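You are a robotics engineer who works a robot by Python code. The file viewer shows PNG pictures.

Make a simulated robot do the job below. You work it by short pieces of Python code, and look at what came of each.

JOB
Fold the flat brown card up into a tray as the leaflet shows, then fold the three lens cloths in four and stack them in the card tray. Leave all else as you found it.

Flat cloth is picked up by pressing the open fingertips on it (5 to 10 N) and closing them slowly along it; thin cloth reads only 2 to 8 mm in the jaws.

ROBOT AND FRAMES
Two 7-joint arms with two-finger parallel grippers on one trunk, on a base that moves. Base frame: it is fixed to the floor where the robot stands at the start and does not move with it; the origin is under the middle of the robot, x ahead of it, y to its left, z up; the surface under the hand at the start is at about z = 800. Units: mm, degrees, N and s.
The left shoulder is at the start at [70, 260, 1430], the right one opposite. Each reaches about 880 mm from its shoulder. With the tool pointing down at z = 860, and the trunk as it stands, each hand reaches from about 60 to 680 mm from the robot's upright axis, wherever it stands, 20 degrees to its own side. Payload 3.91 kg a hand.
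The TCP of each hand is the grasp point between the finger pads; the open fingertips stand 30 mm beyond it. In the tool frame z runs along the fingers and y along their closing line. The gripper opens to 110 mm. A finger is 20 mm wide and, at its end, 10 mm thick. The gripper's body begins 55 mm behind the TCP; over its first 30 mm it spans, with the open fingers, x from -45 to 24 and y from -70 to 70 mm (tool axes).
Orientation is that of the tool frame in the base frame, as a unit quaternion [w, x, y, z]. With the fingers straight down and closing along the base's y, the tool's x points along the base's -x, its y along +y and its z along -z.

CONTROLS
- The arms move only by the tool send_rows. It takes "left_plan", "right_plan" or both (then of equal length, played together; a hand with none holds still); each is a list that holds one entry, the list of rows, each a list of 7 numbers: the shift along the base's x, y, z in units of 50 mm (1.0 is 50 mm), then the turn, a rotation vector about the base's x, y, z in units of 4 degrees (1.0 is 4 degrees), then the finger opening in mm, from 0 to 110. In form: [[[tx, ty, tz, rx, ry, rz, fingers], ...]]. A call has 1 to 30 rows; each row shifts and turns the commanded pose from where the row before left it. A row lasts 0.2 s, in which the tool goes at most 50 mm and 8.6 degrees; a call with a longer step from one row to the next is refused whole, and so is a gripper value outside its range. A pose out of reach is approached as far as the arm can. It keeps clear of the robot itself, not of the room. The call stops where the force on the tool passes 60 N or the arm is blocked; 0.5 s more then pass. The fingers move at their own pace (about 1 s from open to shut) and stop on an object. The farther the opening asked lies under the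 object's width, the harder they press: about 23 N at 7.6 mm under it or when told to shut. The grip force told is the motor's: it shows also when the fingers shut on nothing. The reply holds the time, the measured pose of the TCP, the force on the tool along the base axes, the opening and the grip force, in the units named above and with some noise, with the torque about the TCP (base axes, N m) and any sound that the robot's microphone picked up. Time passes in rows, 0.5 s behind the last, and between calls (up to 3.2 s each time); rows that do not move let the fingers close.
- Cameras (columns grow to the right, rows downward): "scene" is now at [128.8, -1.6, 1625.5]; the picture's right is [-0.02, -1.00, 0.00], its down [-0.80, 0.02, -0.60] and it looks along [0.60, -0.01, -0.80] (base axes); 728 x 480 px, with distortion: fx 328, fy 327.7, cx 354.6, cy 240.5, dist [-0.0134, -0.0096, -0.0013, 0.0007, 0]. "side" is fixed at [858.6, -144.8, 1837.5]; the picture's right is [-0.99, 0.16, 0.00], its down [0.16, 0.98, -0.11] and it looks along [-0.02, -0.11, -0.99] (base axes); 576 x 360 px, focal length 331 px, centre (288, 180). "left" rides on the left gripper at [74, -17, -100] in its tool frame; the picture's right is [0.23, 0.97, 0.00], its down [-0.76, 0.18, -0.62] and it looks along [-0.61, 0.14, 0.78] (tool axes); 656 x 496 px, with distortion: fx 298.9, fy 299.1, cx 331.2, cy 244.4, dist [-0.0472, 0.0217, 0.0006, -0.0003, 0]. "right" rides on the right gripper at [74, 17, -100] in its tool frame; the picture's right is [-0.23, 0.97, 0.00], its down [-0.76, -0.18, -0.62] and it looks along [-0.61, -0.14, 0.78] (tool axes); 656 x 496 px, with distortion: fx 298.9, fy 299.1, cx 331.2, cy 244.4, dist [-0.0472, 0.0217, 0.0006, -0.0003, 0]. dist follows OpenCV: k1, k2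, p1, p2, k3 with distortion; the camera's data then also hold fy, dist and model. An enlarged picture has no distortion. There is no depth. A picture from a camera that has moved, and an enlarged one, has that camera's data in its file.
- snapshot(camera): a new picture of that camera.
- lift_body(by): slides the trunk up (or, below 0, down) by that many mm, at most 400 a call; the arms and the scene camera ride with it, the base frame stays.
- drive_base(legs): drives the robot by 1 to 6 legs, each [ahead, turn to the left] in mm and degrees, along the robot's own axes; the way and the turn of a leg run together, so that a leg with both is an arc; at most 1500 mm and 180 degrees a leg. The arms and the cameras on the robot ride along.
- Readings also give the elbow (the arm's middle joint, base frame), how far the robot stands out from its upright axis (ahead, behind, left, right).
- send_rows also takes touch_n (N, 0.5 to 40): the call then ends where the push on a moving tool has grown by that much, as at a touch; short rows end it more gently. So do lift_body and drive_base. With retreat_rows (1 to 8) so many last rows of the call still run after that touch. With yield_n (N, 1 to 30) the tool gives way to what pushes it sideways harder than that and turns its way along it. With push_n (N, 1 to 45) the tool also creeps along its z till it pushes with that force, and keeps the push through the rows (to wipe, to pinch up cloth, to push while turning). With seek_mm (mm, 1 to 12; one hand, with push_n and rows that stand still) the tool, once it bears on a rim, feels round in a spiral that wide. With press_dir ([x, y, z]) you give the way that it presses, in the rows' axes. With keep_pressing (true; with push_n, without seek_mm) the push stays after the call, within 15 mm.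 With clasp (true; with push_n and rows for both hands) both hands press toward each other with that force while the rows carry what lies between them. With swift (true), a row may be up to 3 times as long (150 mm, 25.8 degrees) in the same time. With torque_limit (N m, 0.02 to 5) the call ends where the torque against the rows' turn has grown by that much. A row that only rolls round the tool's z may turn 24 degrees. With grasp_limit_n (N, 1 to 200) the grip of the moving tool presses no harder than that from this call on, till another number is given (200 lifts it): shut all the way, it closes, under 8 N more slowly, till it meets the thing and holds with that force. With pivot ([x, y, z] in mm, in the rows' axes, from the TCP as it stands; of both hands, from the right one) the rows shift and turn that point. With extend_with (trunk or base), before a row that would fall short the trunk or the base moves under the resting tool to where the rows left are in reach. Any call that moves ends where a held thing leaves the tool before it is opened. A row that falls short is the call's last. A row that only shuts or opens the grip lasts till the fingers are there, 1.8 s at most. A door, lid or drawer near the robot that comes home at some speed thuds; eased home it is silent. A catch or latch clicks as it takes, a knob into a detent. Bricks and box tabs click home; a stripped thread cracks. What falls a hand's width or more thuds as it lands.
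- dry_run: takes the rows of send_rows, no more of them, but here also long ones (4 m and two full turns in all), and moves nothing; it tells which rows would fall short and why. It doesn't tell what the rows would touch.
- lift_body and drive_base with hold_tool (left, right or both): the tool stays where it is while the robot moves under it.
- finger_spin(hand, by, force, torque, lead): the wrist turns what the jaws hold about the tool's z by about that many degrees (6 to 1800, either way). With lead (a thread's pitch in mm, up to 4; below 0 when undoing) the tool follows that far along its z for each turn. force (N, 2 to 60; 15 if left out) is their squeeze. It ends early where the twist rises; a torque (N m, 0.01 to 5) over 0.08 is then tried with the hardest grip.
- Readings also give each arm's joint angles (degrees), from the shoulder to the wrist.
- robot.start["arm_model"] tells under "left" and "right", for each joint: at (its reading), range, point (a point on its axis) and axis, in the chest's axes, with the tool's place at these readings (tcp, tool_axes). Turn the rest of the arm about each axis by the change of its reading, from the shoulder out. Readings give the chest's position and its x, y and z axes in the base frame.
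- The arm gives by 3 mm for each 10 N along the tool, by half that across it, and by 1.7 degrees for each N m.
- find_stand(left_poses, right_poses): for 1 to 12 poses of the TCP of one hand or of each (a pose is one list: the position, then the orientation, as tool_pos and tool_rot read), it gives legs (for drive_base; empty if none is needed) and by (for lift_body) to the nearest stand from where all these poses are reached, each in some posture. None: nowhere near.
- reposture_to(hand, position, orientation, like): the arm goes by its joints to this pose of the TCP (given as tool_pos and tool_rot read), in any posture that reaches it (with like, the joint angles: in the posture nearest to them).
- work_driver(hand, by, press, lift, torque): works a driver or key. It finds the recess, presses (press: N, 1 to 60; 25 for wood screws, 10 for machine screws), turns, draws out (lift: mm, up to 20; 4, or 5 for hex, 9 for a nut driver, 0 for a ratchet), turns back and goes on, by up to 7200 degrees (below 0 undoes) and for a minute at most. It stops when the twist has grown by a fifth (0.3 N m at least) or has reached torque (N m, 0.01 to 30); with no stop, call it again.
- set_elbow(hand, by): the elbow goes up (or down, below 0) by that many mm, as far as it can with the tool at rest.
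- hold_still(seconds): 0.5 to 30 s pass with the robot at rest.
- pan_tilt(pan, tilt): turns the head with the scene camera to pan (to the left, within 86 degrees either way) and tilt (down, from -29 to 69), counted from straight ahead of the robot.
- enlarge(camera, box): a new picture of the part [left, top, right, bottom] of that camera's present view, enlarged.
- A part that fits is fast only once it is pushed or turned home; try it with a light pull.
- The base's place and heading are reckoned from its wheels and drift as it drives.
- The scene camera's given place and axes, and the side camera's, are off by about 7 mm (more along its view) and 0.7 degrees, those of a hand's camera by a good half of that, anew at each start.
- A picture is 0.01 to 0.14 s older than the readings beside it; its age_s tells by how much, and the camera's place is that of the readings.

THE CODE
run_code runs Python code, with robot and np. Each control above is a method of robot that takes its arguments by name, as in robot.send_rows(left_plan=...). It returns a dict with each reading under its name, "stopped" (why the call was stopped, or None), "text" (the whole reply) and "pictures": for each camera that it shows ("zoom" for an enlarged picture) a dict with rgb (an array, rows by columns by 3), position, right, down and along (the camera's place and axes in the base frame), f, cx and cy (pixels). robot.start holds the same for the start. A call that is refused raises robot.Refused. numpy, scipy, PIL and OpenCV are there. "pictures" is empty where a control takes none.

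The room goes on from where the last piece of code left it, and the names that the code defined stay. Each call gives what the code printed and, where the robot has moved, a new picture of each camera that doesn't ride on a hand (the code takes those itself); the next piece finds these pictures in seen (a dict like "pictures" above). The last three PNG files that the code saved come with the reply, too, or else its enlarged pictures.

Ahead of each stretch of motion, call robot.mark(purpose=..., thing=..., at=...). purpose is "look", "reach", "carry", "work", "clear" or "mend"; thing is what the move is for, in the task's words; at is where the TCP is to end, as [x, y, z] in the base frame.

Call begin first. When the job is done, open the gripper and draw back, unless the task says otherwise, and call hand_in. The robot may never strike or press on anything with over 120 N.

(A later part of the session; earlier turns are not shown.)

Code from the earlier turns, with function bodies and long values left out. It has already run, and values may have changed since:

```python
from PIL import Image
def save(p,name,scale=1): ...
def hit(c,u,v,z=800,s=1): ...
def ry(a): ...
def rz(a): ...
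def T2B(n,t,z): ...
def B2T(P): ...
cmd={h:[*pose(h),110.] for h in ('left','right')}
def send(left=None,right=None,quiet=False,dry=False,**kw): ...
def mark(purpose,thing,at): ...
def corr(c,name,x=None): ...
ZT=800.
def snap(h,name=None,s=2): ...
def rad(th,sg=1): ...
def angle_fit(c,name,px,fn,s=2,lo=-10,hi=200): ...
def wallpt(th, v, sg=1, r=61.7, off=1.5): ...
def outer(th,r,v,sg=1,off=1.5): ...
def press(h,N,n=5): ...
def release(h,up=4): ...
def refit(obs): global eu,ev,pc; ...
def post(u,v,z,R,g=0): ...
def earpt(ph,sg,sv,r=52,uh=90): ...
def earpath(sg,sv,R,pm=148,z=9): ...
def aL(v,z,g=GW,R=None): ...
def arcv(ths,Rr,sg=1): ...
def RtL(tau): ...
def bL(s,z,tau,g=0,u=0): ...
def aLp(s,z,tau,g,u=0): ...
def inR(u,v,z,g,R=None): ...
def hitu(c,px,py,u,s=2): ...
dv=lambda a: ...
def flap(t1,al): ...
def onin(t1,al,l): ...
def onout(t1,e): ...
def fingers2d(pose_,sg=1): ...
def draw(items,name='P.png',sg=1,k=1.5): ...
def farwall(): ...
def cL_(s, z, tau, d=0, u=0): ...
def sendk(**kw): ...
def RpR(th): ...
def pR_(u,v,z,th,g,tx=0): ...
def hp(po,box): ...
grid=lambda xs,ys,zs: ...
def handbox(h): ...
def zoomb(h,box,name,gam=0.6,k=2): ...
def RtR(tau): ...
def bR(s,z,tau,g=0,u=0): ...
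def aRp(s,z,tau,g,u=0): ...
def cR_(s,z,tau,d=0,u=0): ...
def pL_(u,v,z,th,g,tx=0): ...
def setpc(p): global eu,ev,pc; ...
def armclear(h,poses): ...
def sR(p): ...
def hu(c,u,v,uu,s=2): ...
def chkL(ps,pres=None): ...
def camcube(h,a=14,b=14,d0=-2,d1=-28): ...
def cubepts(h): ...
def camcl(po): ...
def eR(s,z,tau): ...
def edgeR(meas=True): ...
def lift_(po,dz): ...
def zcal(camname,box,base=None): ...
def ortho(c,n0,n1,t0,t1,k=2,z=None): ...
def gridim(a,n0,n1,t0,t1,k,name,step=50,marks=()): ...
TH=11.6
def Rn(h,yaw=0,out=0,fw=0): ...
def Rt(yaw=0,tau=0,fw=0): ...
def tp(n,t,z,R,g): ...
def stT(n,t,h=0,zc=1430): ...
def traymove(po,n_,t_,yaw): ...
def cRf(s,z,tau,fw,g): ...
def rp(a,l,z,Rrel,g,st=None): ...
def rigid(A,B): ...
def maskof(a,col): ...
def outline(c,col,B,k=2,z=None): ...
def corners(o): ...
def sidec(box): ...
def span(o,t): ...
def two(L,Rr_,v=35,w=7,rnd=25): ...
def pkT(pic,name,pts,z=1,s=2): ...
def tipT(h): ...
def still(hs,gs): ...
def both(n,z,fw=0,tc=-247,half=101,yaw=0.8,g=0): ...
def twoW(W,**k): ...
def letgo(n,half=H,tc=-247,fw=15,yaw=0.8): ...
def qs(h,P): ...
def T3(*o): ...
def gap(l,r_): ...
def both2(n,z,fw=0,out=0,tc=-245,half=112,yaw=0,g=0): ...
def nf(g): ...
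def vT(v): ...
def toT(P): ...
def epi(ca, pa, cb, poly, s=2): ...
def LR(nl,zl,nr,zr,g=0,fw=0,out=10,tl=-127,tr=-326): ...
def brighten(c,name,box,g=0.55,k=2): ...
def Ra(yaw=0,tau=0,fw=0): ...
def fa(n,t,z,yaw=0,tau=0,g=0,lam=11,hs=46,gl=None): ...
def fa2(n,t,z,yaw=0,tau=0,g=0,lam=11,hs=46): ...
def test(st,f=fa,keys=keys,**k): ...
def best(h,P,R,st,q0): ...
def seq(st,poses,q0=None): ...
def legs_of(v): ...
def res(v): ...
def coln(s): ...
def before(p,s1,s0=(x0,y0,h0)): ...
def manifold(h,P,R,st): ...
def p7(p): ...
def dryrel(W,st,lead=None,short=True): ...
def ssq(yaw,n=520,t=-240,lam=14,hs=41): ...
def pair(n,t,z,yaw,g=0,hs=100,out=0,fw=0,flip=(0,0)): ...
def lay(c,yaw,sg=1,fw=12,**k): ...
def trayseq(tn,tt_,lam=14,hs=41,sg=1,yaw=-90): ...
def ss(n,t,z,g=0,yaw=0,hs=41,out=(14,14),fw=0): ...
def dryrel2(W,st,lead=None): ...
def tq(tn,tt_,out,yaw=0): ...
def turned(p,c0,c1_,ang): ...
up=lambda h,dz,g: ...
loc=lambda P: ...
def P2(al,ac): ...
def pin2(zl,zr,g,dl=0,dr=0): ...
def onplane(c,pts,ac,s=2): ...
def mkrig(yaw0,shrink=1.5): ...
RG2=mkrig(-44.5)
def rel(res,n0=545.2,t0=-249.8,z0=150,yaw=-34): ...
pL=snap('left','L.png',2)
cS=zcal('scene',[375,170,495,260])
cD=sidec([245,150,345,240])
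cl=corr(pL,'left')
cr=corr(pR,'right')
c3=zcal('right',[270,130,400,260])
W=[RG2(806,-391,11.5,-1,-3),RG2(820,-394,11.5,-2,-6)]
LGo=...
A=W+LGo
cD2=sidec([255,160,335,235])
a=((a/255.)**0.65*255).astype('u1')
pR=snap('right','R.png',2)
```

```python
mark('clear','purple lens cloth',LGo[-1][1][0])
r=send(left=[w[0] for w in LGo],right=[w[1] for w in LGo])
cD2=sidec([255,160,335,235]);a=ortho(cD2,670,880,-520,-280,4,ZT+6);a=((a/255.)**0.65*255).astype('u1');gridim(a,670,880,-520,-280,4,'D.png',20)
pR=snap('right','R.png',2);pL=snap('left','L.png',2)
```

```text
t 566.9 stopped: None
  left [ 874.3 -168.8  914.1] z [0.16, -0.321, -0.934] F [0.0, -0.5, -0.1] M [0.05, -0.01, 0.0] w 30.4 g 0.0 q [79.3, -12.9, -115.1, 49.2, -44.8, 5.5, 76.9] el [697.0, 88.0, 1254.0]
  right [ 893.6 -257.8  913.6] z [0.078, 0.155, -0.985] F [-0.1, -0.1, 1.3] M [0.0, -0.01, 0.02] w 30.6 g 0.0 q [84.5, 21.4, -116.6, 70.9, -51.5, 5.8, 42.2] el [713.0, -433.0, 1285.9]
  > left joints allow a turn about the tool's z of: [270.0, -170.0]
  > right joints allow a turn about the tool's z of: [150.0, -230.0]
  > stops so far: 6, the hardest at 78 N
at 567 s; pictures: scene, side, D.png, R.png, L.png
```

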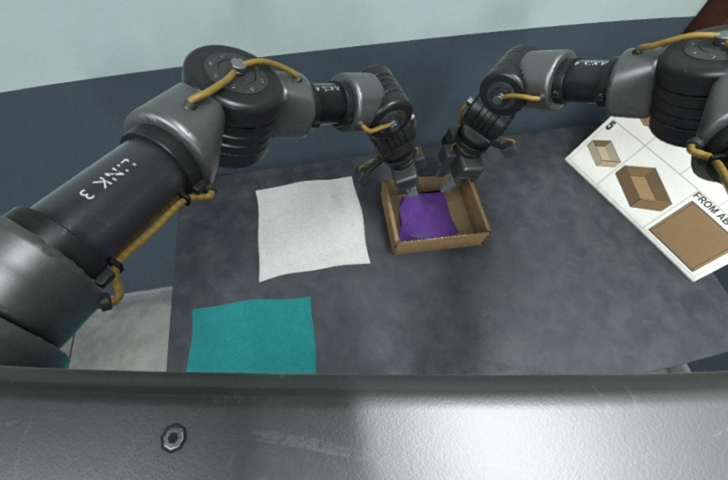

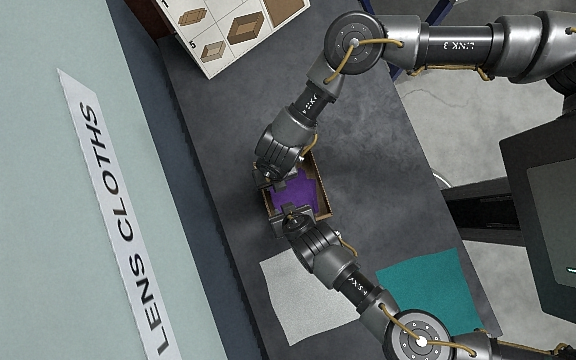

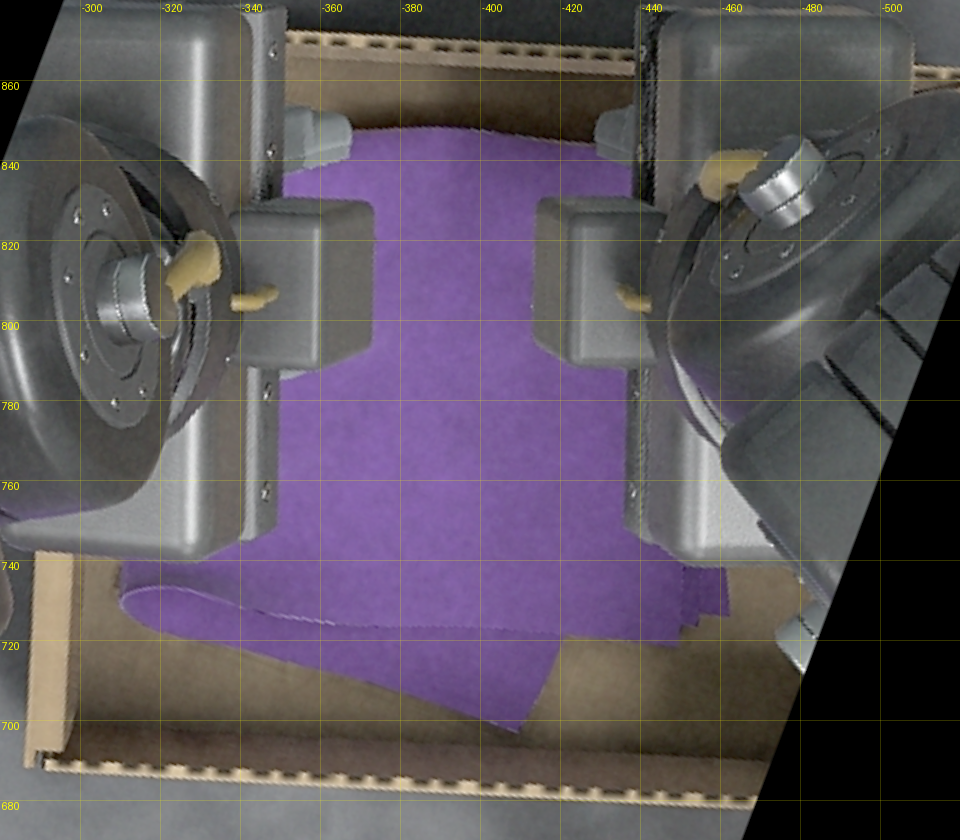

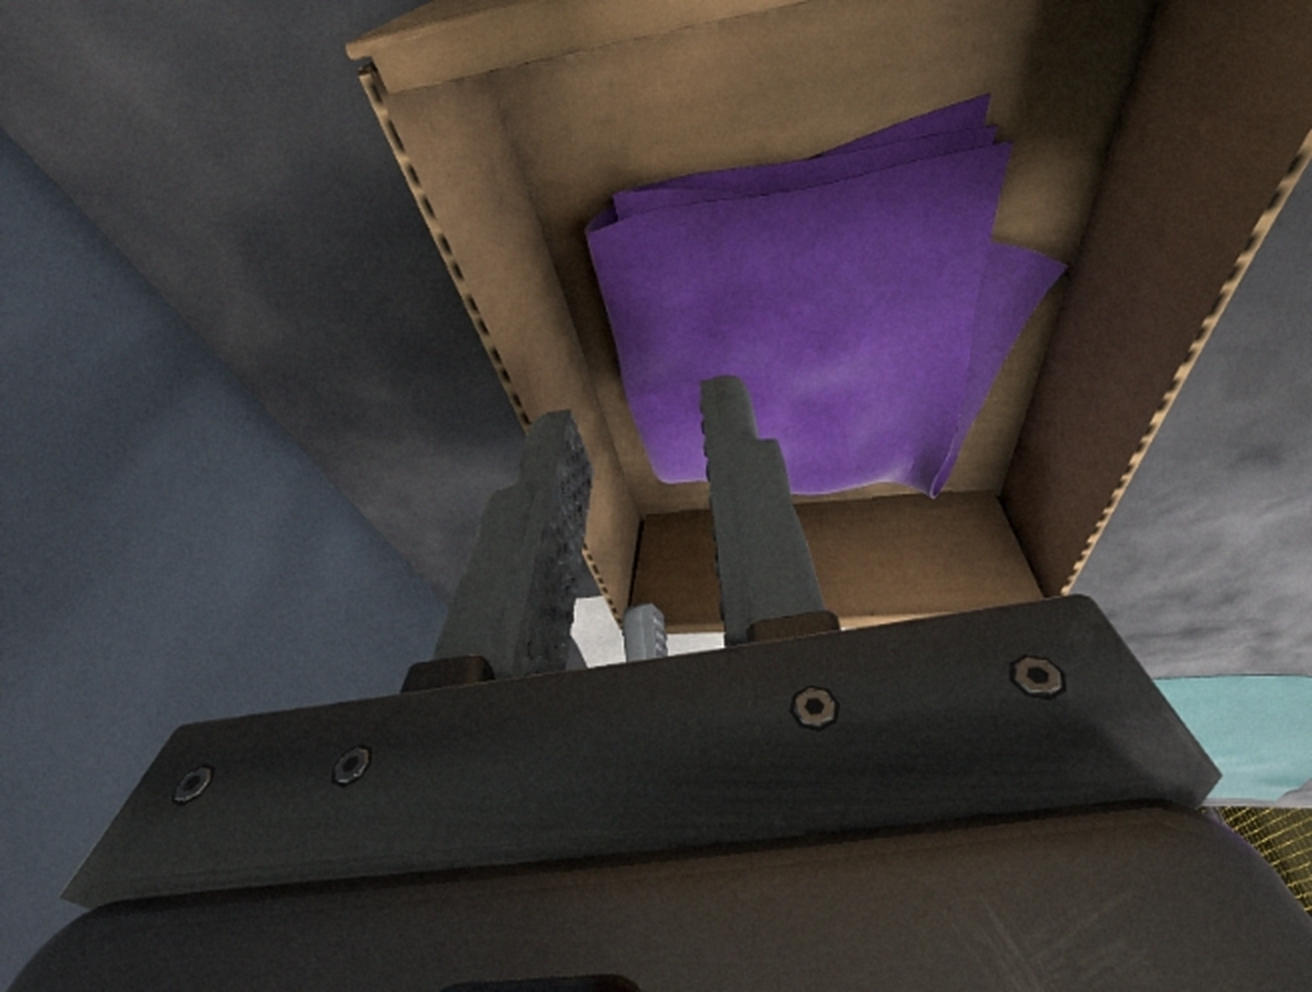

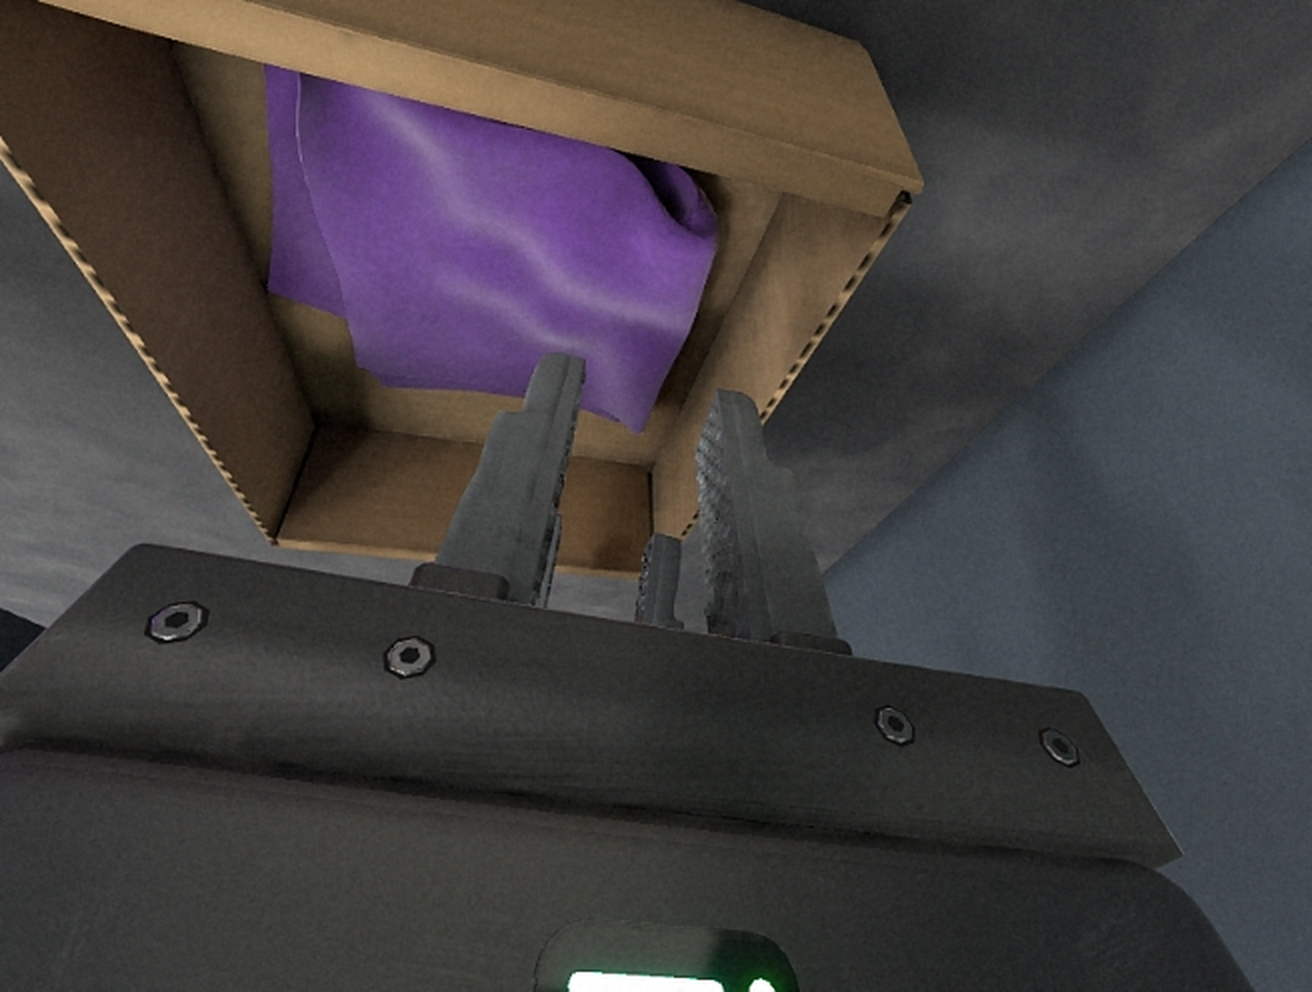

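```python
def ff(n,t,z,g=50,fw=8,yaw=-3,out=0,h='right',sg=1):
    """pose by the far (sg=1) or near (sg=-1) fingertip's centre"""
    R=Rn(h,yaw,out,fw);d=rz(TH+yaw)@ry(fw)@np.array([1.,0,0]);P=T2B(n,t,ZT+z)-sg*d*(g/2+5)-R@[0,0,30];return (P,R,g)
RL=Rn('left',-3,12,0)
Lw=[tp(812,-318,84,RL,8),tp(800,-297,78,RL,0),tp(800,-297,70,RL,0)]
Rw=[ff(740,-410,84,50,4),ff(709,-400,72),ff(705,-399,30),ff(704.5,-399,10)]
pl_=two(Lw,Rw,v=22,w=5,rnd=12)
send(**pl_,dry=True)
mark('mend','purple lens cloth: stray corner',Rw[-1][0])
r=send(**pl_)
print(tipT('left'),tipT('right'))
pR=snap('right','R.png',2);pL=snap('left','L.png',2)
cD2=sidec([255,160,335,235]);a=ortho(cD2,670,880,-520,-280,4,ZT+6);a=((a/255.)**0.65*255).astype('u1');gridim(a,670,880,-520,-280,4,'D.png',20)
```

```text
every row is in reach
t 569.4 stopped: None
  left [ 842.5 -124.1  900.3] z [0.03, -0.209, -0.977] F [-0.1, -0.4, 0.0] M [0.05, -0.01, -0.01] w 0.0 g 0.1 q [80.0, -10.4, -115.8, 53.5, -52.9, 8.8, 76.6] el [702.0, 104.0, 1257.0]
  right [ 745.6 -252.7  843.6] z [-0.141, -0.023, -0.99] F [0.0, -0.5, 0.8] M [0.09, -0.02, 0.01] w 50.4 g 0.0 q [77.8, 19.7, -119.4, 86.7, -60.1, -2.6, 60.2] el [707.0, -423.0, 1242.0]
  > left joints allow a turn about the tool's z of: [270.0, -160.0]
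  > right joints allow a turn about the tool's z of: [120.0, -240.0]
  > stops so far: 6, the hardest at 78 N
[ 800.  -297.3   71. ] [ 675.3 -397.3   13.9]
at 569 s; pictures: scene, side, R.png, L.png, D.png
```

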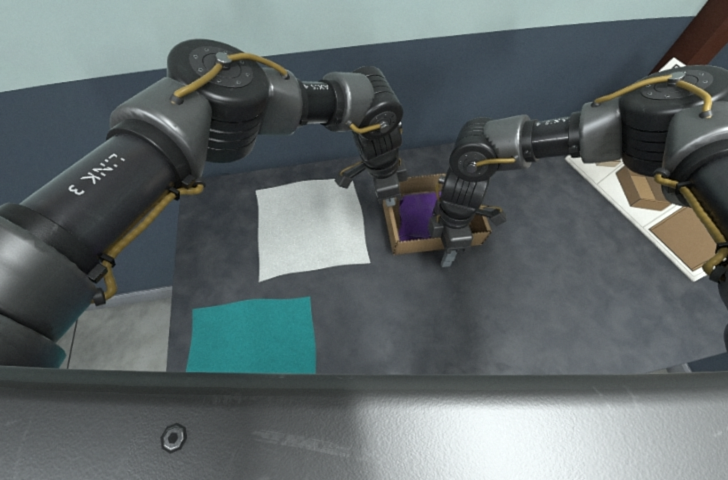

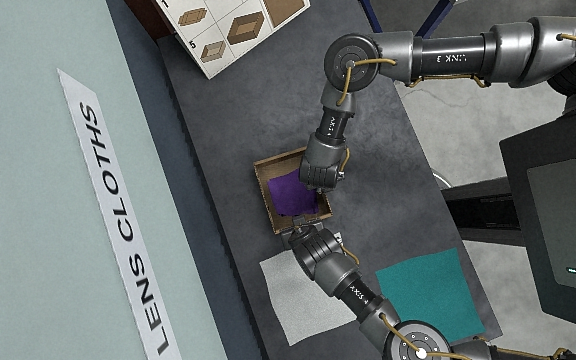

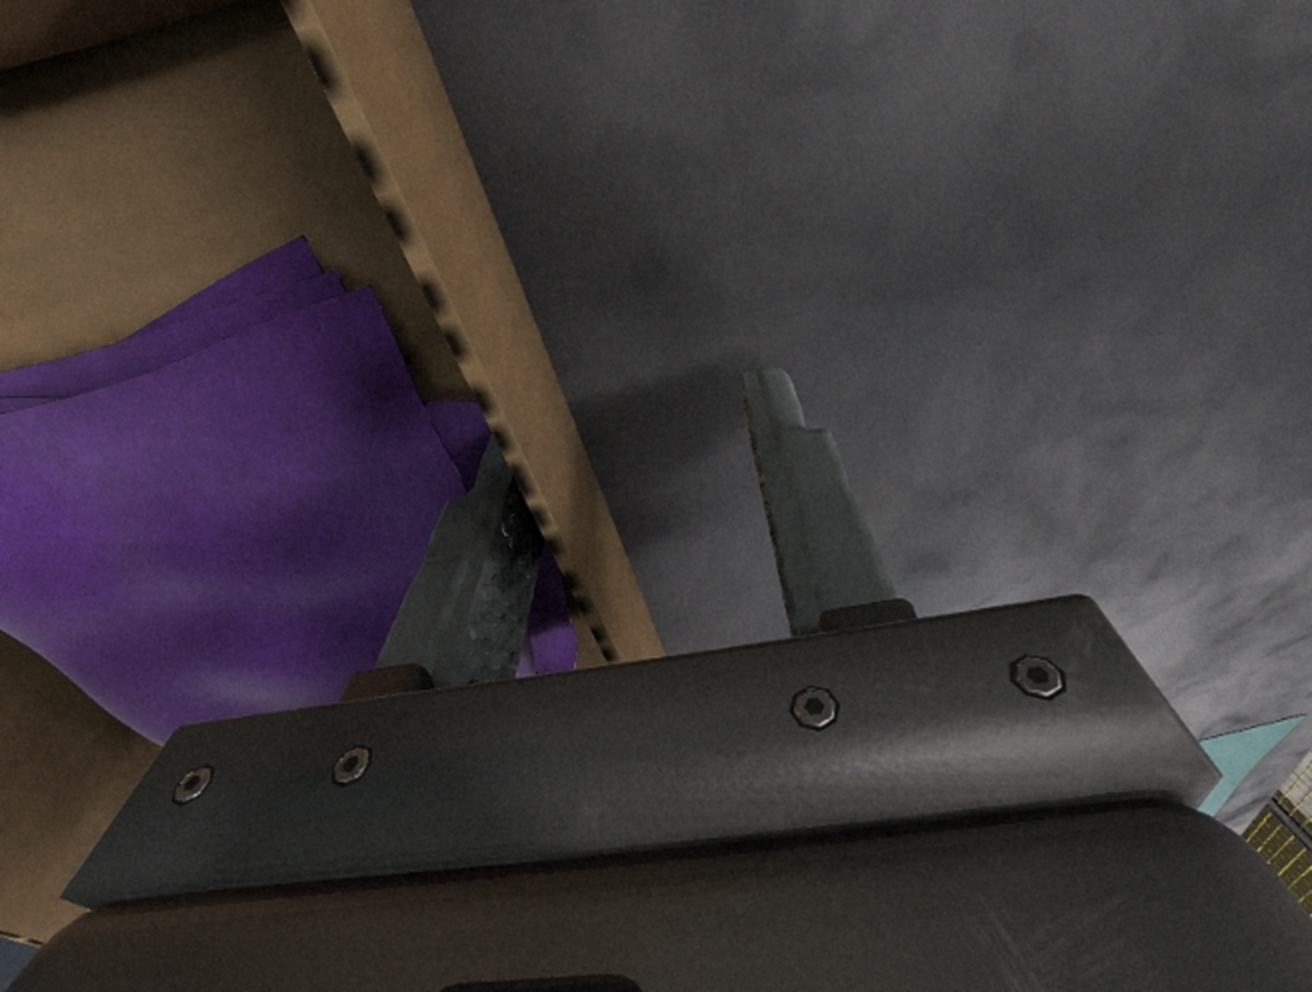

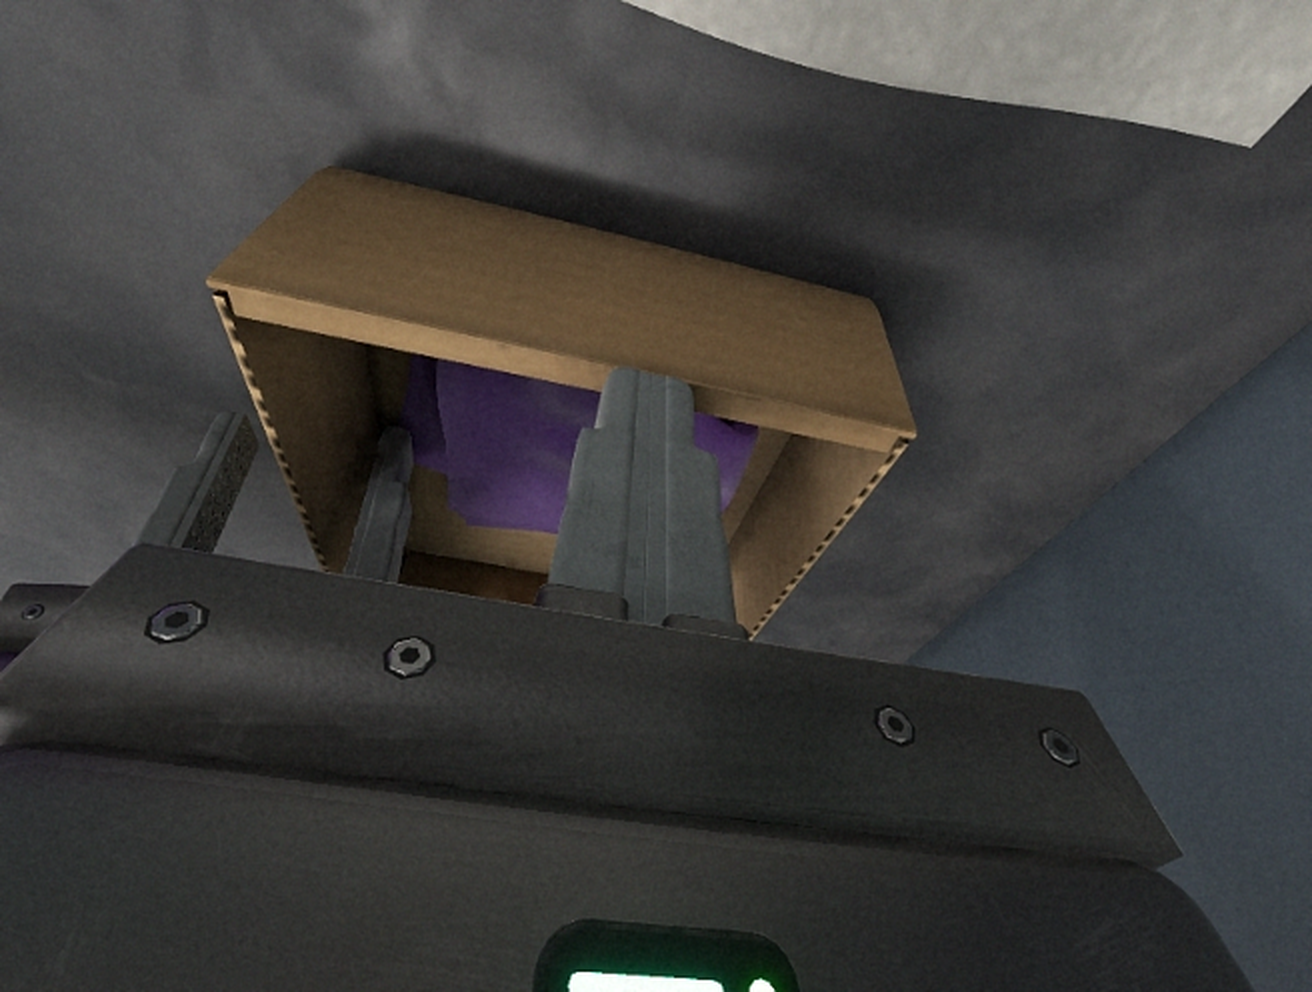

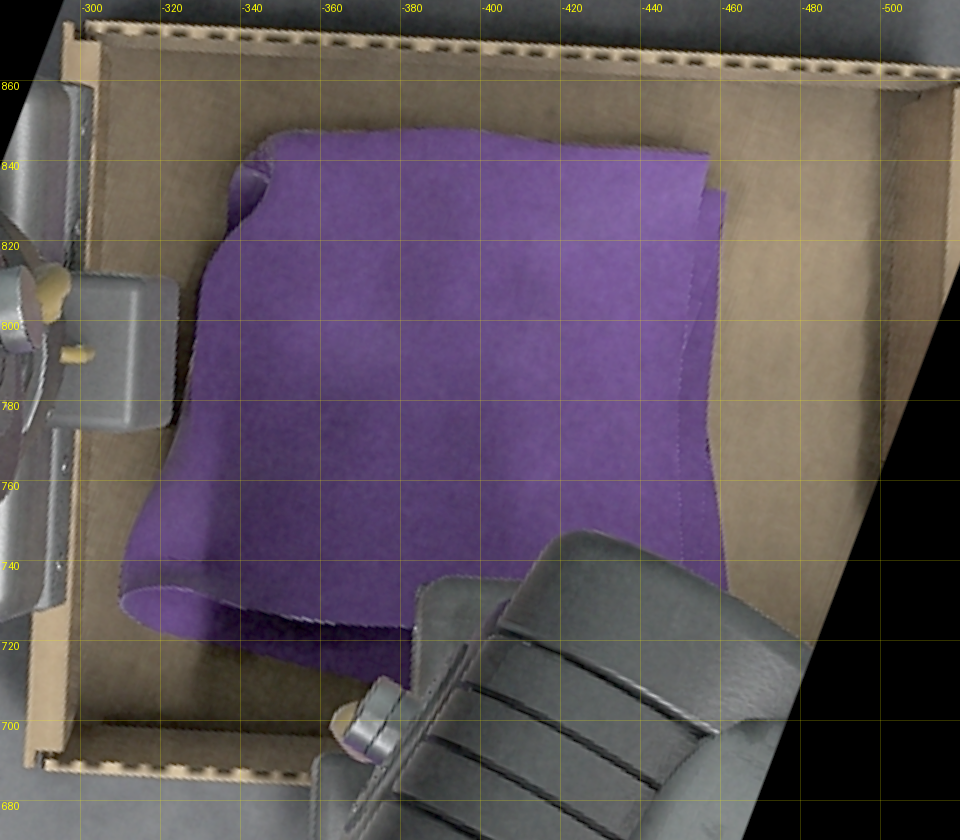

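```python
mark('mend','purple lens cloth: stray corner',ff(715,-441,4)[0])
r=send(**still(['left'],[0]*5),push_n=13,keep_pressing=True,press_dir=[0,0,-1])
r=send(**still(['right'],[50]*5),push_n=4,press_dir=[0,0,-1])
print(tipT('left'),tipT('right'))
P0,R_,g=cmd['right'];D=vT(10,-40,0) if False else (T2B(10,-40,0)-T2B(0,0,0))
pl=[(P0+D*k/10,R_,50) for k in range(1,11)]+[(P0+D,R_,50)]
r=send(right=pl,push_n=4,press_dir=[0,0,-1])
print(tipT('left'),tipT('right'))
pR=snap('right','R.png',2);pL=snap('left','L.png',2)
cD2=sidec([255,160,335,235]);a=ortho(cD2,670,880,-520,-280,4,ZT+6);a=((a/255.)**0.65*255).astype('u1');gridim(a,670,880,-520,-280,4,'D.png',20)
```

```text
t 570.6 stopped: None
  left [ 842.8 -123.7  895.6] z [0.035, -0.213, -0.976] F [0.8, 0.1, 13.0] M [0.04, 0.02, 0.0] w 0.0 g 0.1 q [79.3, -10.7, -116.0, 52.4, -52.4, 8.9, 75.9] el [700.0, 102.0, 1252.0]
  > left joints allow a turn about the tool's z of: [270.0, -170.0]
  > stops so far: 6, the hardest at 78 N
t 572.0 stopped: None
  right [ 744.6 -253.   841.4] z [-0.14, -0.025, -0.99] F [-0.3, -0.5, 1.0] M [0.08, -0.06, 0.01] w 50.4 g 0.2 q [77.4, 19.6, -119.5, 86.3, -59.9, -2.8, 59.9] el [706.0, -423.0, 1240.0]
  > right joints allow a turn about the tool's z of: [120.0, -240.0]
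  > stops so far: 6, the hardest at 78 N
[ 800.4 -297.1   66.3] [ 674.3 -397.4   11.7]
t 574.5 stopped: None
  right [ 762.4 -289.1  839.3] z [-0.133, -0.02, -0.991] F [-0.5, 0.5, 5.2] M [0.12, -0.13, 0.04] w 50.2 g 0.0 q [77.8, 23.1, -120.3, 83.3, -58.6, -1.0, 53.8] el [701.0, -444.0, 1243.0]
  > right joints allow a turn about the tool's z of: [130.0, -230.0]
  > stops so far: 6, the hardest at 78 N
[ 800.4 -297.1   66.3] [ 684.7 -436.3    9.6]
at 575 s; pictures: scene, side, R.png, L.png, D.png
```

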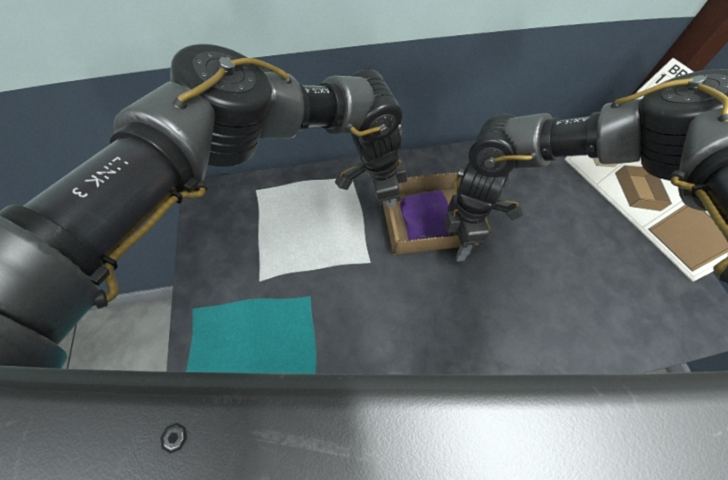

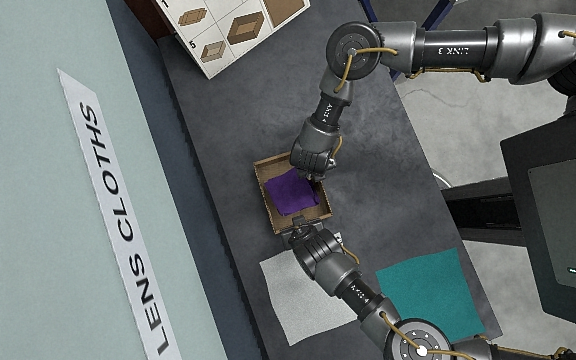

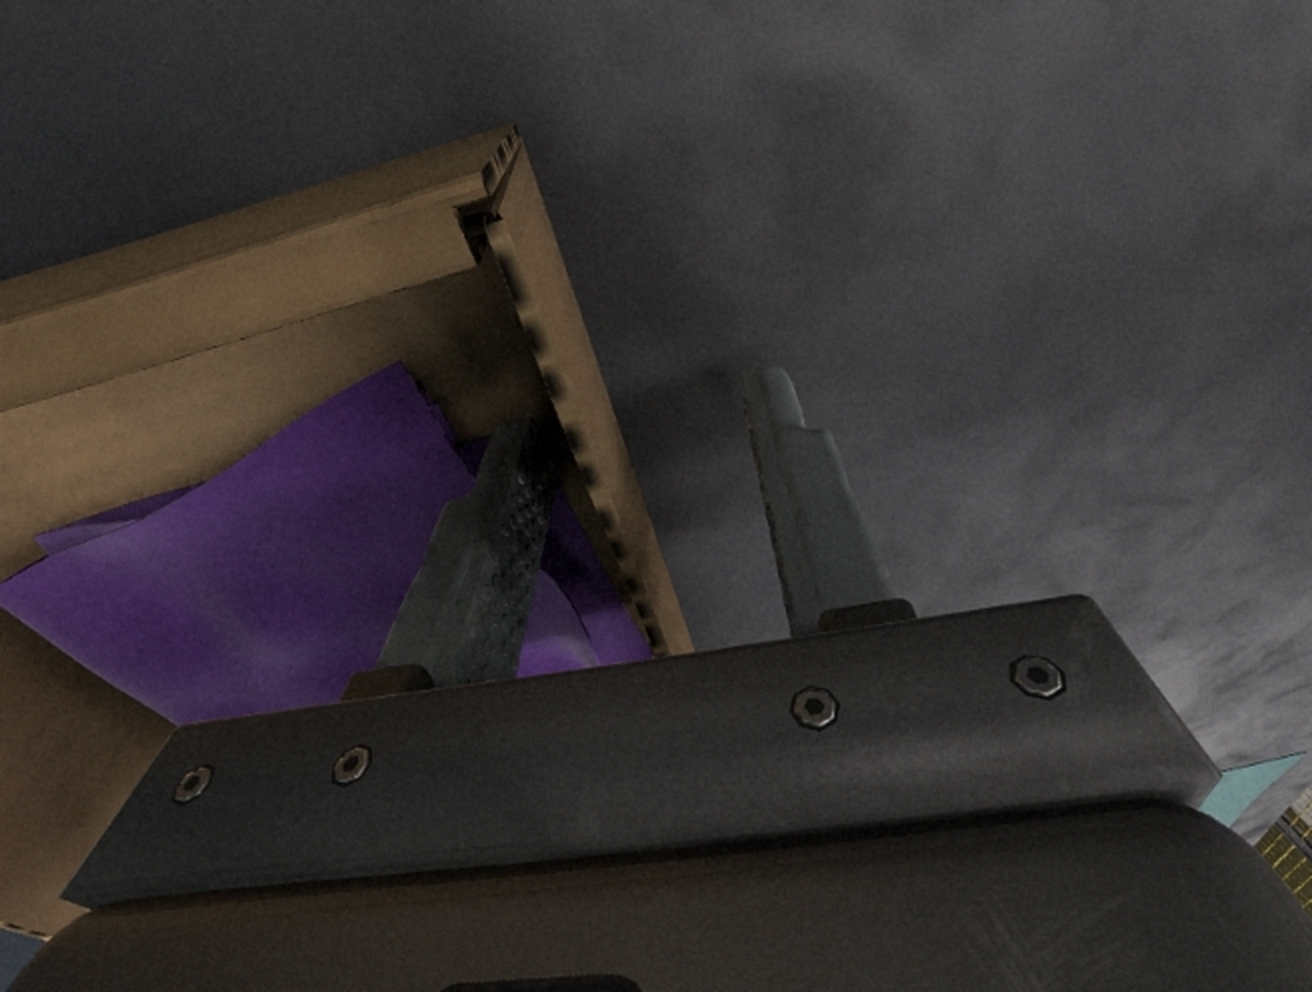

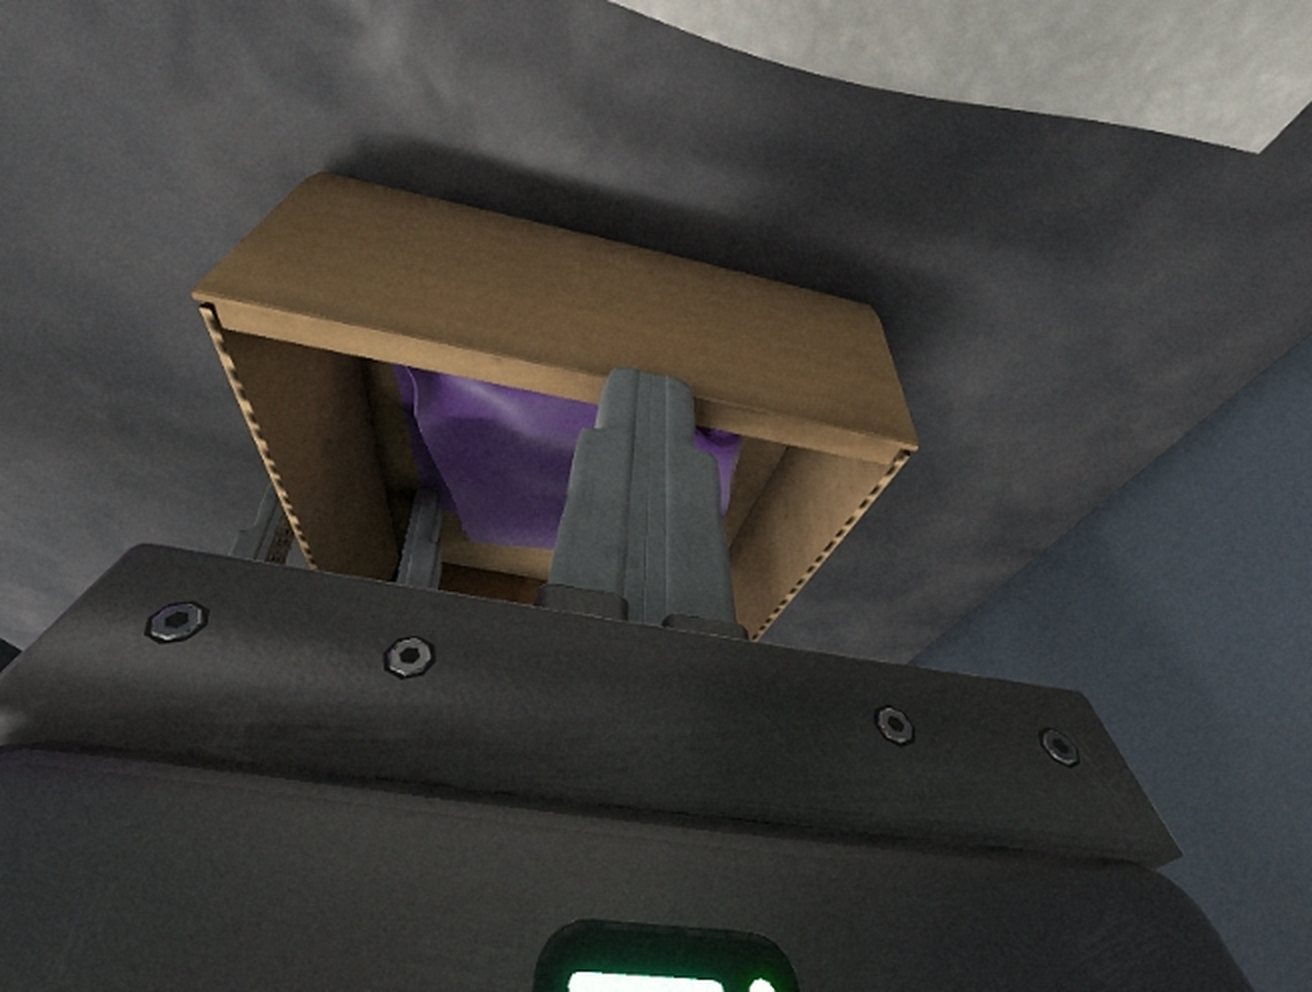

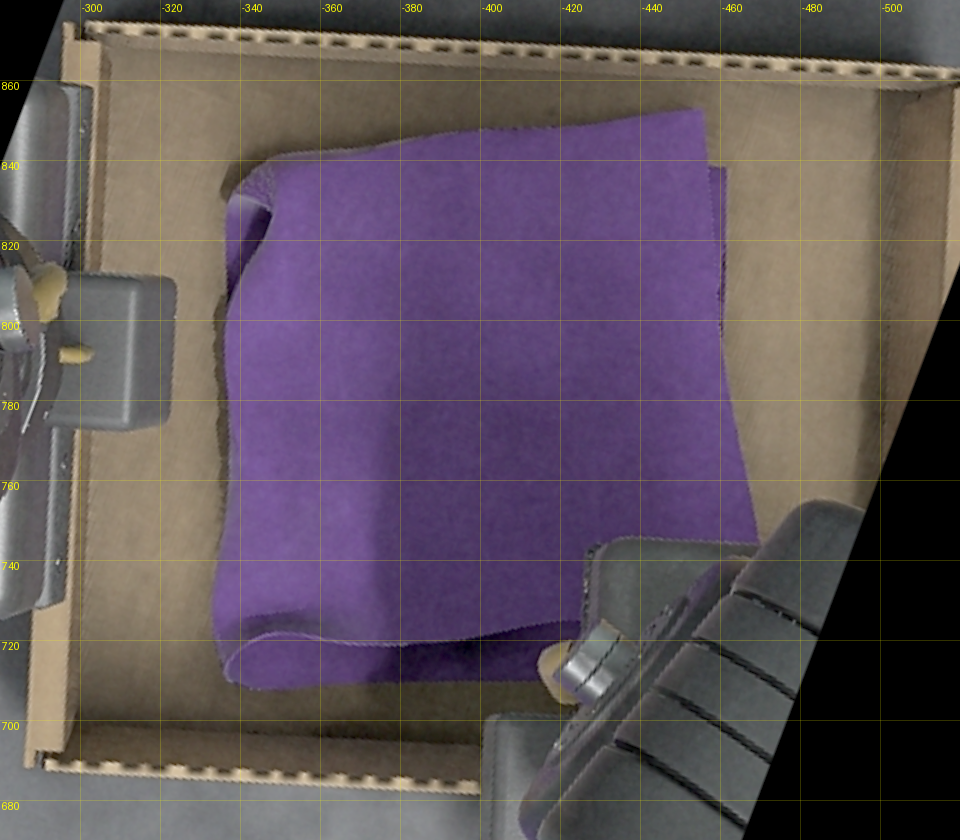

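```python
c3=zcal('right',[170,160,330,290]);a=c3['rgb'].astype(float)/255;Image.fromarray(((a/np.percentile(a,99)).clip(0,1)**0.6*255).astype('u1')).resize((a.shape[1]*2,a.shape[0]*2),Image.LANCZOS).save('R.png')
a=ortho(c3,680,780,-500,-400,8,ZT+6);a=((a/255.)**0.5*255).astype('u1');gridim(a,680,780,-500,-400,8,'D.png',10)
c4=zcal('left',[170,170,320,290]);a=c4['rgb'].astype(float)/255;Image.fromarray(((a/np.percentile(a,99)).clip(0,1)**0.6*255).astype('u1')).resize((a.shape[1]*2,a.shape[0]*2),Image.LANCZOS).save('L.png')
```

```text
at 575 s; pictures: R.png, D.png, L.png
```

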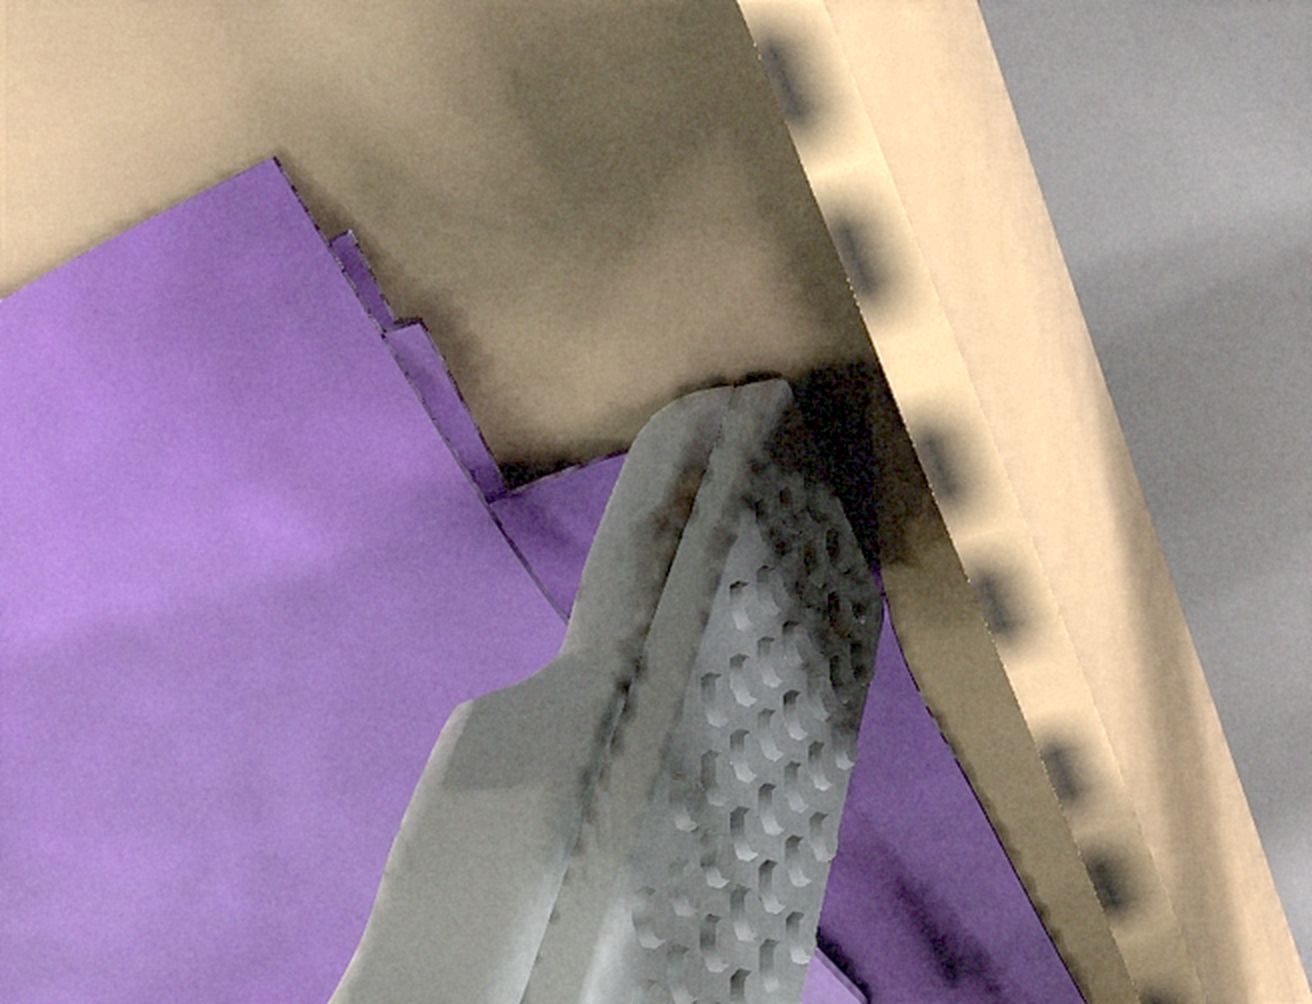

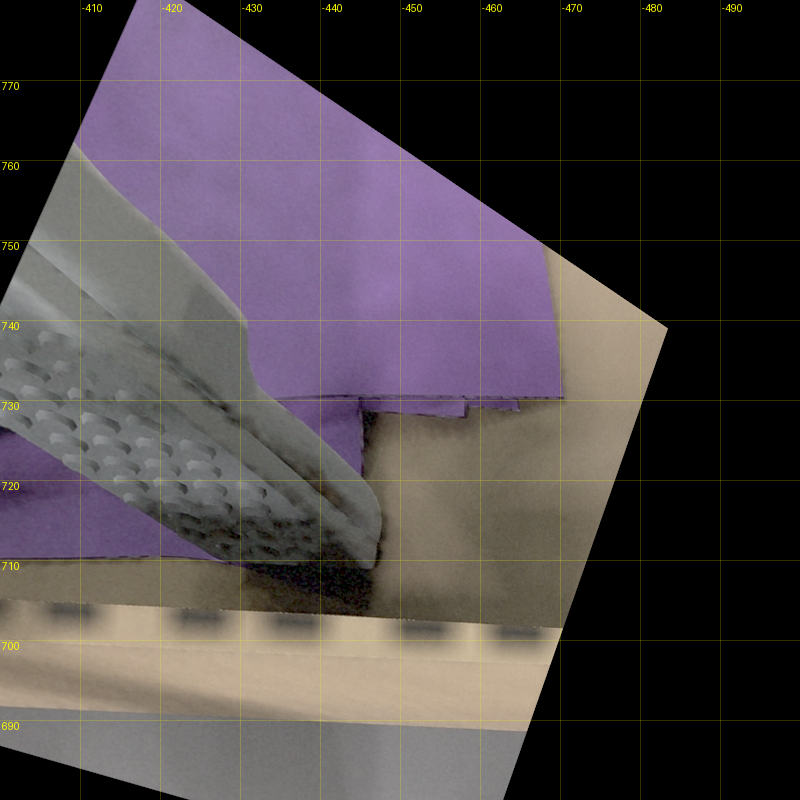

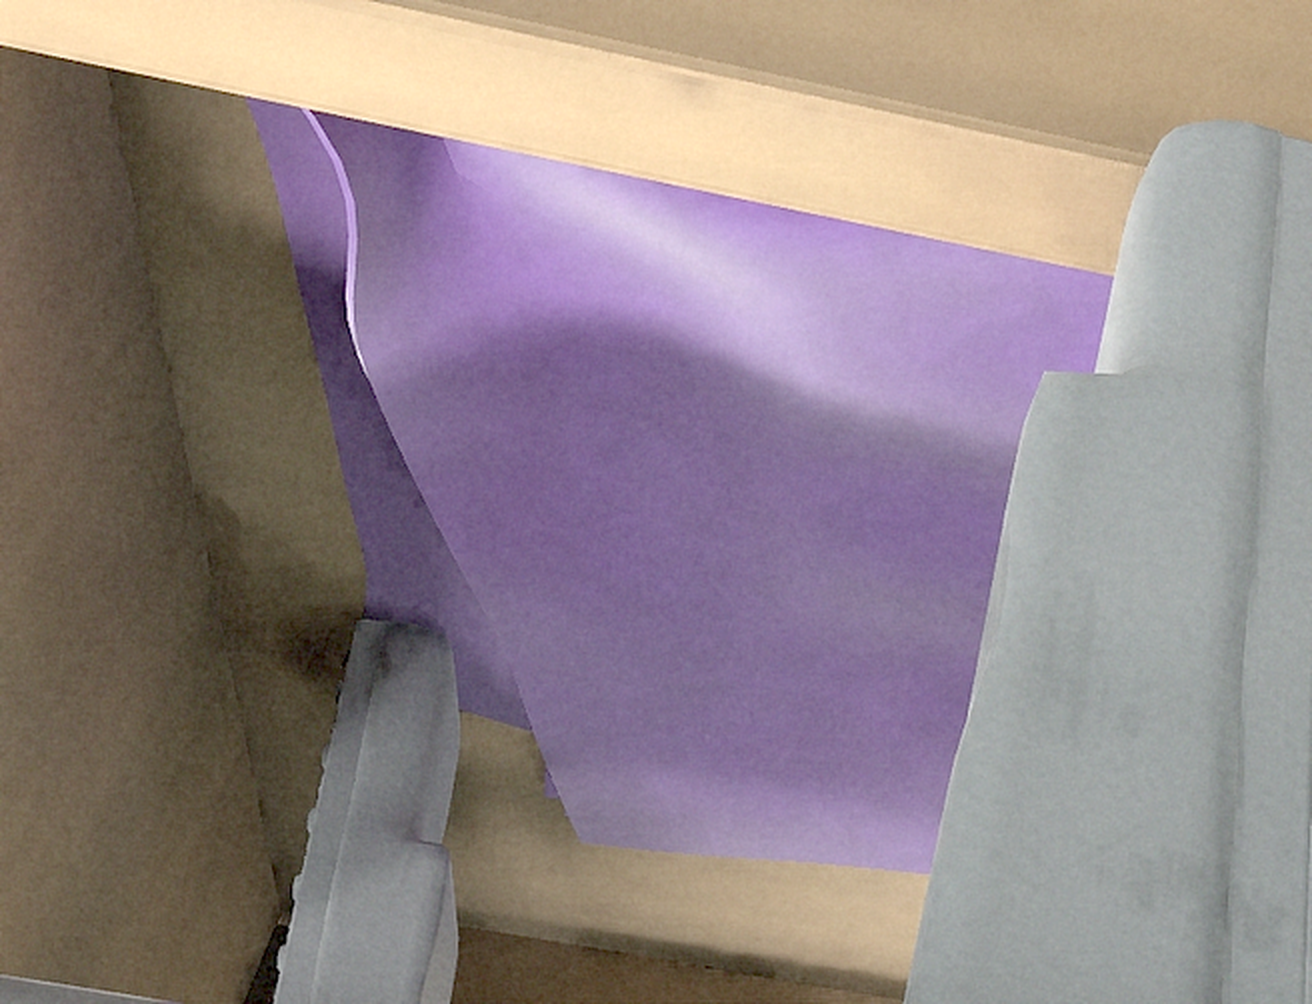

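```python
P0,R_,g=cmd['right'];D=(T2B(8,-15,0)-T2B(0,0,0))
pl=[(P0+D*k/4,R_,50) for k in range(1,5)]+[(P0+D,R_,50)]
r=send(right=pl,push_n=4,press_dir=[0,0,-1])
print(tipT('left'),tipT('right'))
c3=zcal('right',[150,150,330,300])
a=ortho(c3,680,780,-500,-400,8,ZT+6);a=((a/255.)**0.5*255).astype('u1');gridim(a,680,780,-500,-400,8,'R.png',10)
cD2=sidec([255,160,335,235]);a=ortho(cD2,670,880,-520,-280,4,ZT+6);a=((a/255.)**0.65*255).astype('u1');gridim(a,670,880,-520,-280,4,'D.png',20)
```

```text
t 576.1 stopped: None
  right [ 772.8 -302.8  839.3] z [-0.134, -0.021, -0.991] F [-0.2, 0.1, 2.8] M [0.08, -0.03, 0.02] w 50.4 g 0.2 q [78.0, 23.8, -120.6, 80.9, -58.4, 0.5, 51.1] el [700.0, -449.0, 1244.0]
  > right joints allow a turn about the tool's z of: [130.0, -230.0]
  > stops so far: 6, the hardest at 78 N
[ 800.3 -297.1   66.3] [ 692.1 -451.8    9.6]
at 576 s; pictures: scene, side, R.png, D.png
```

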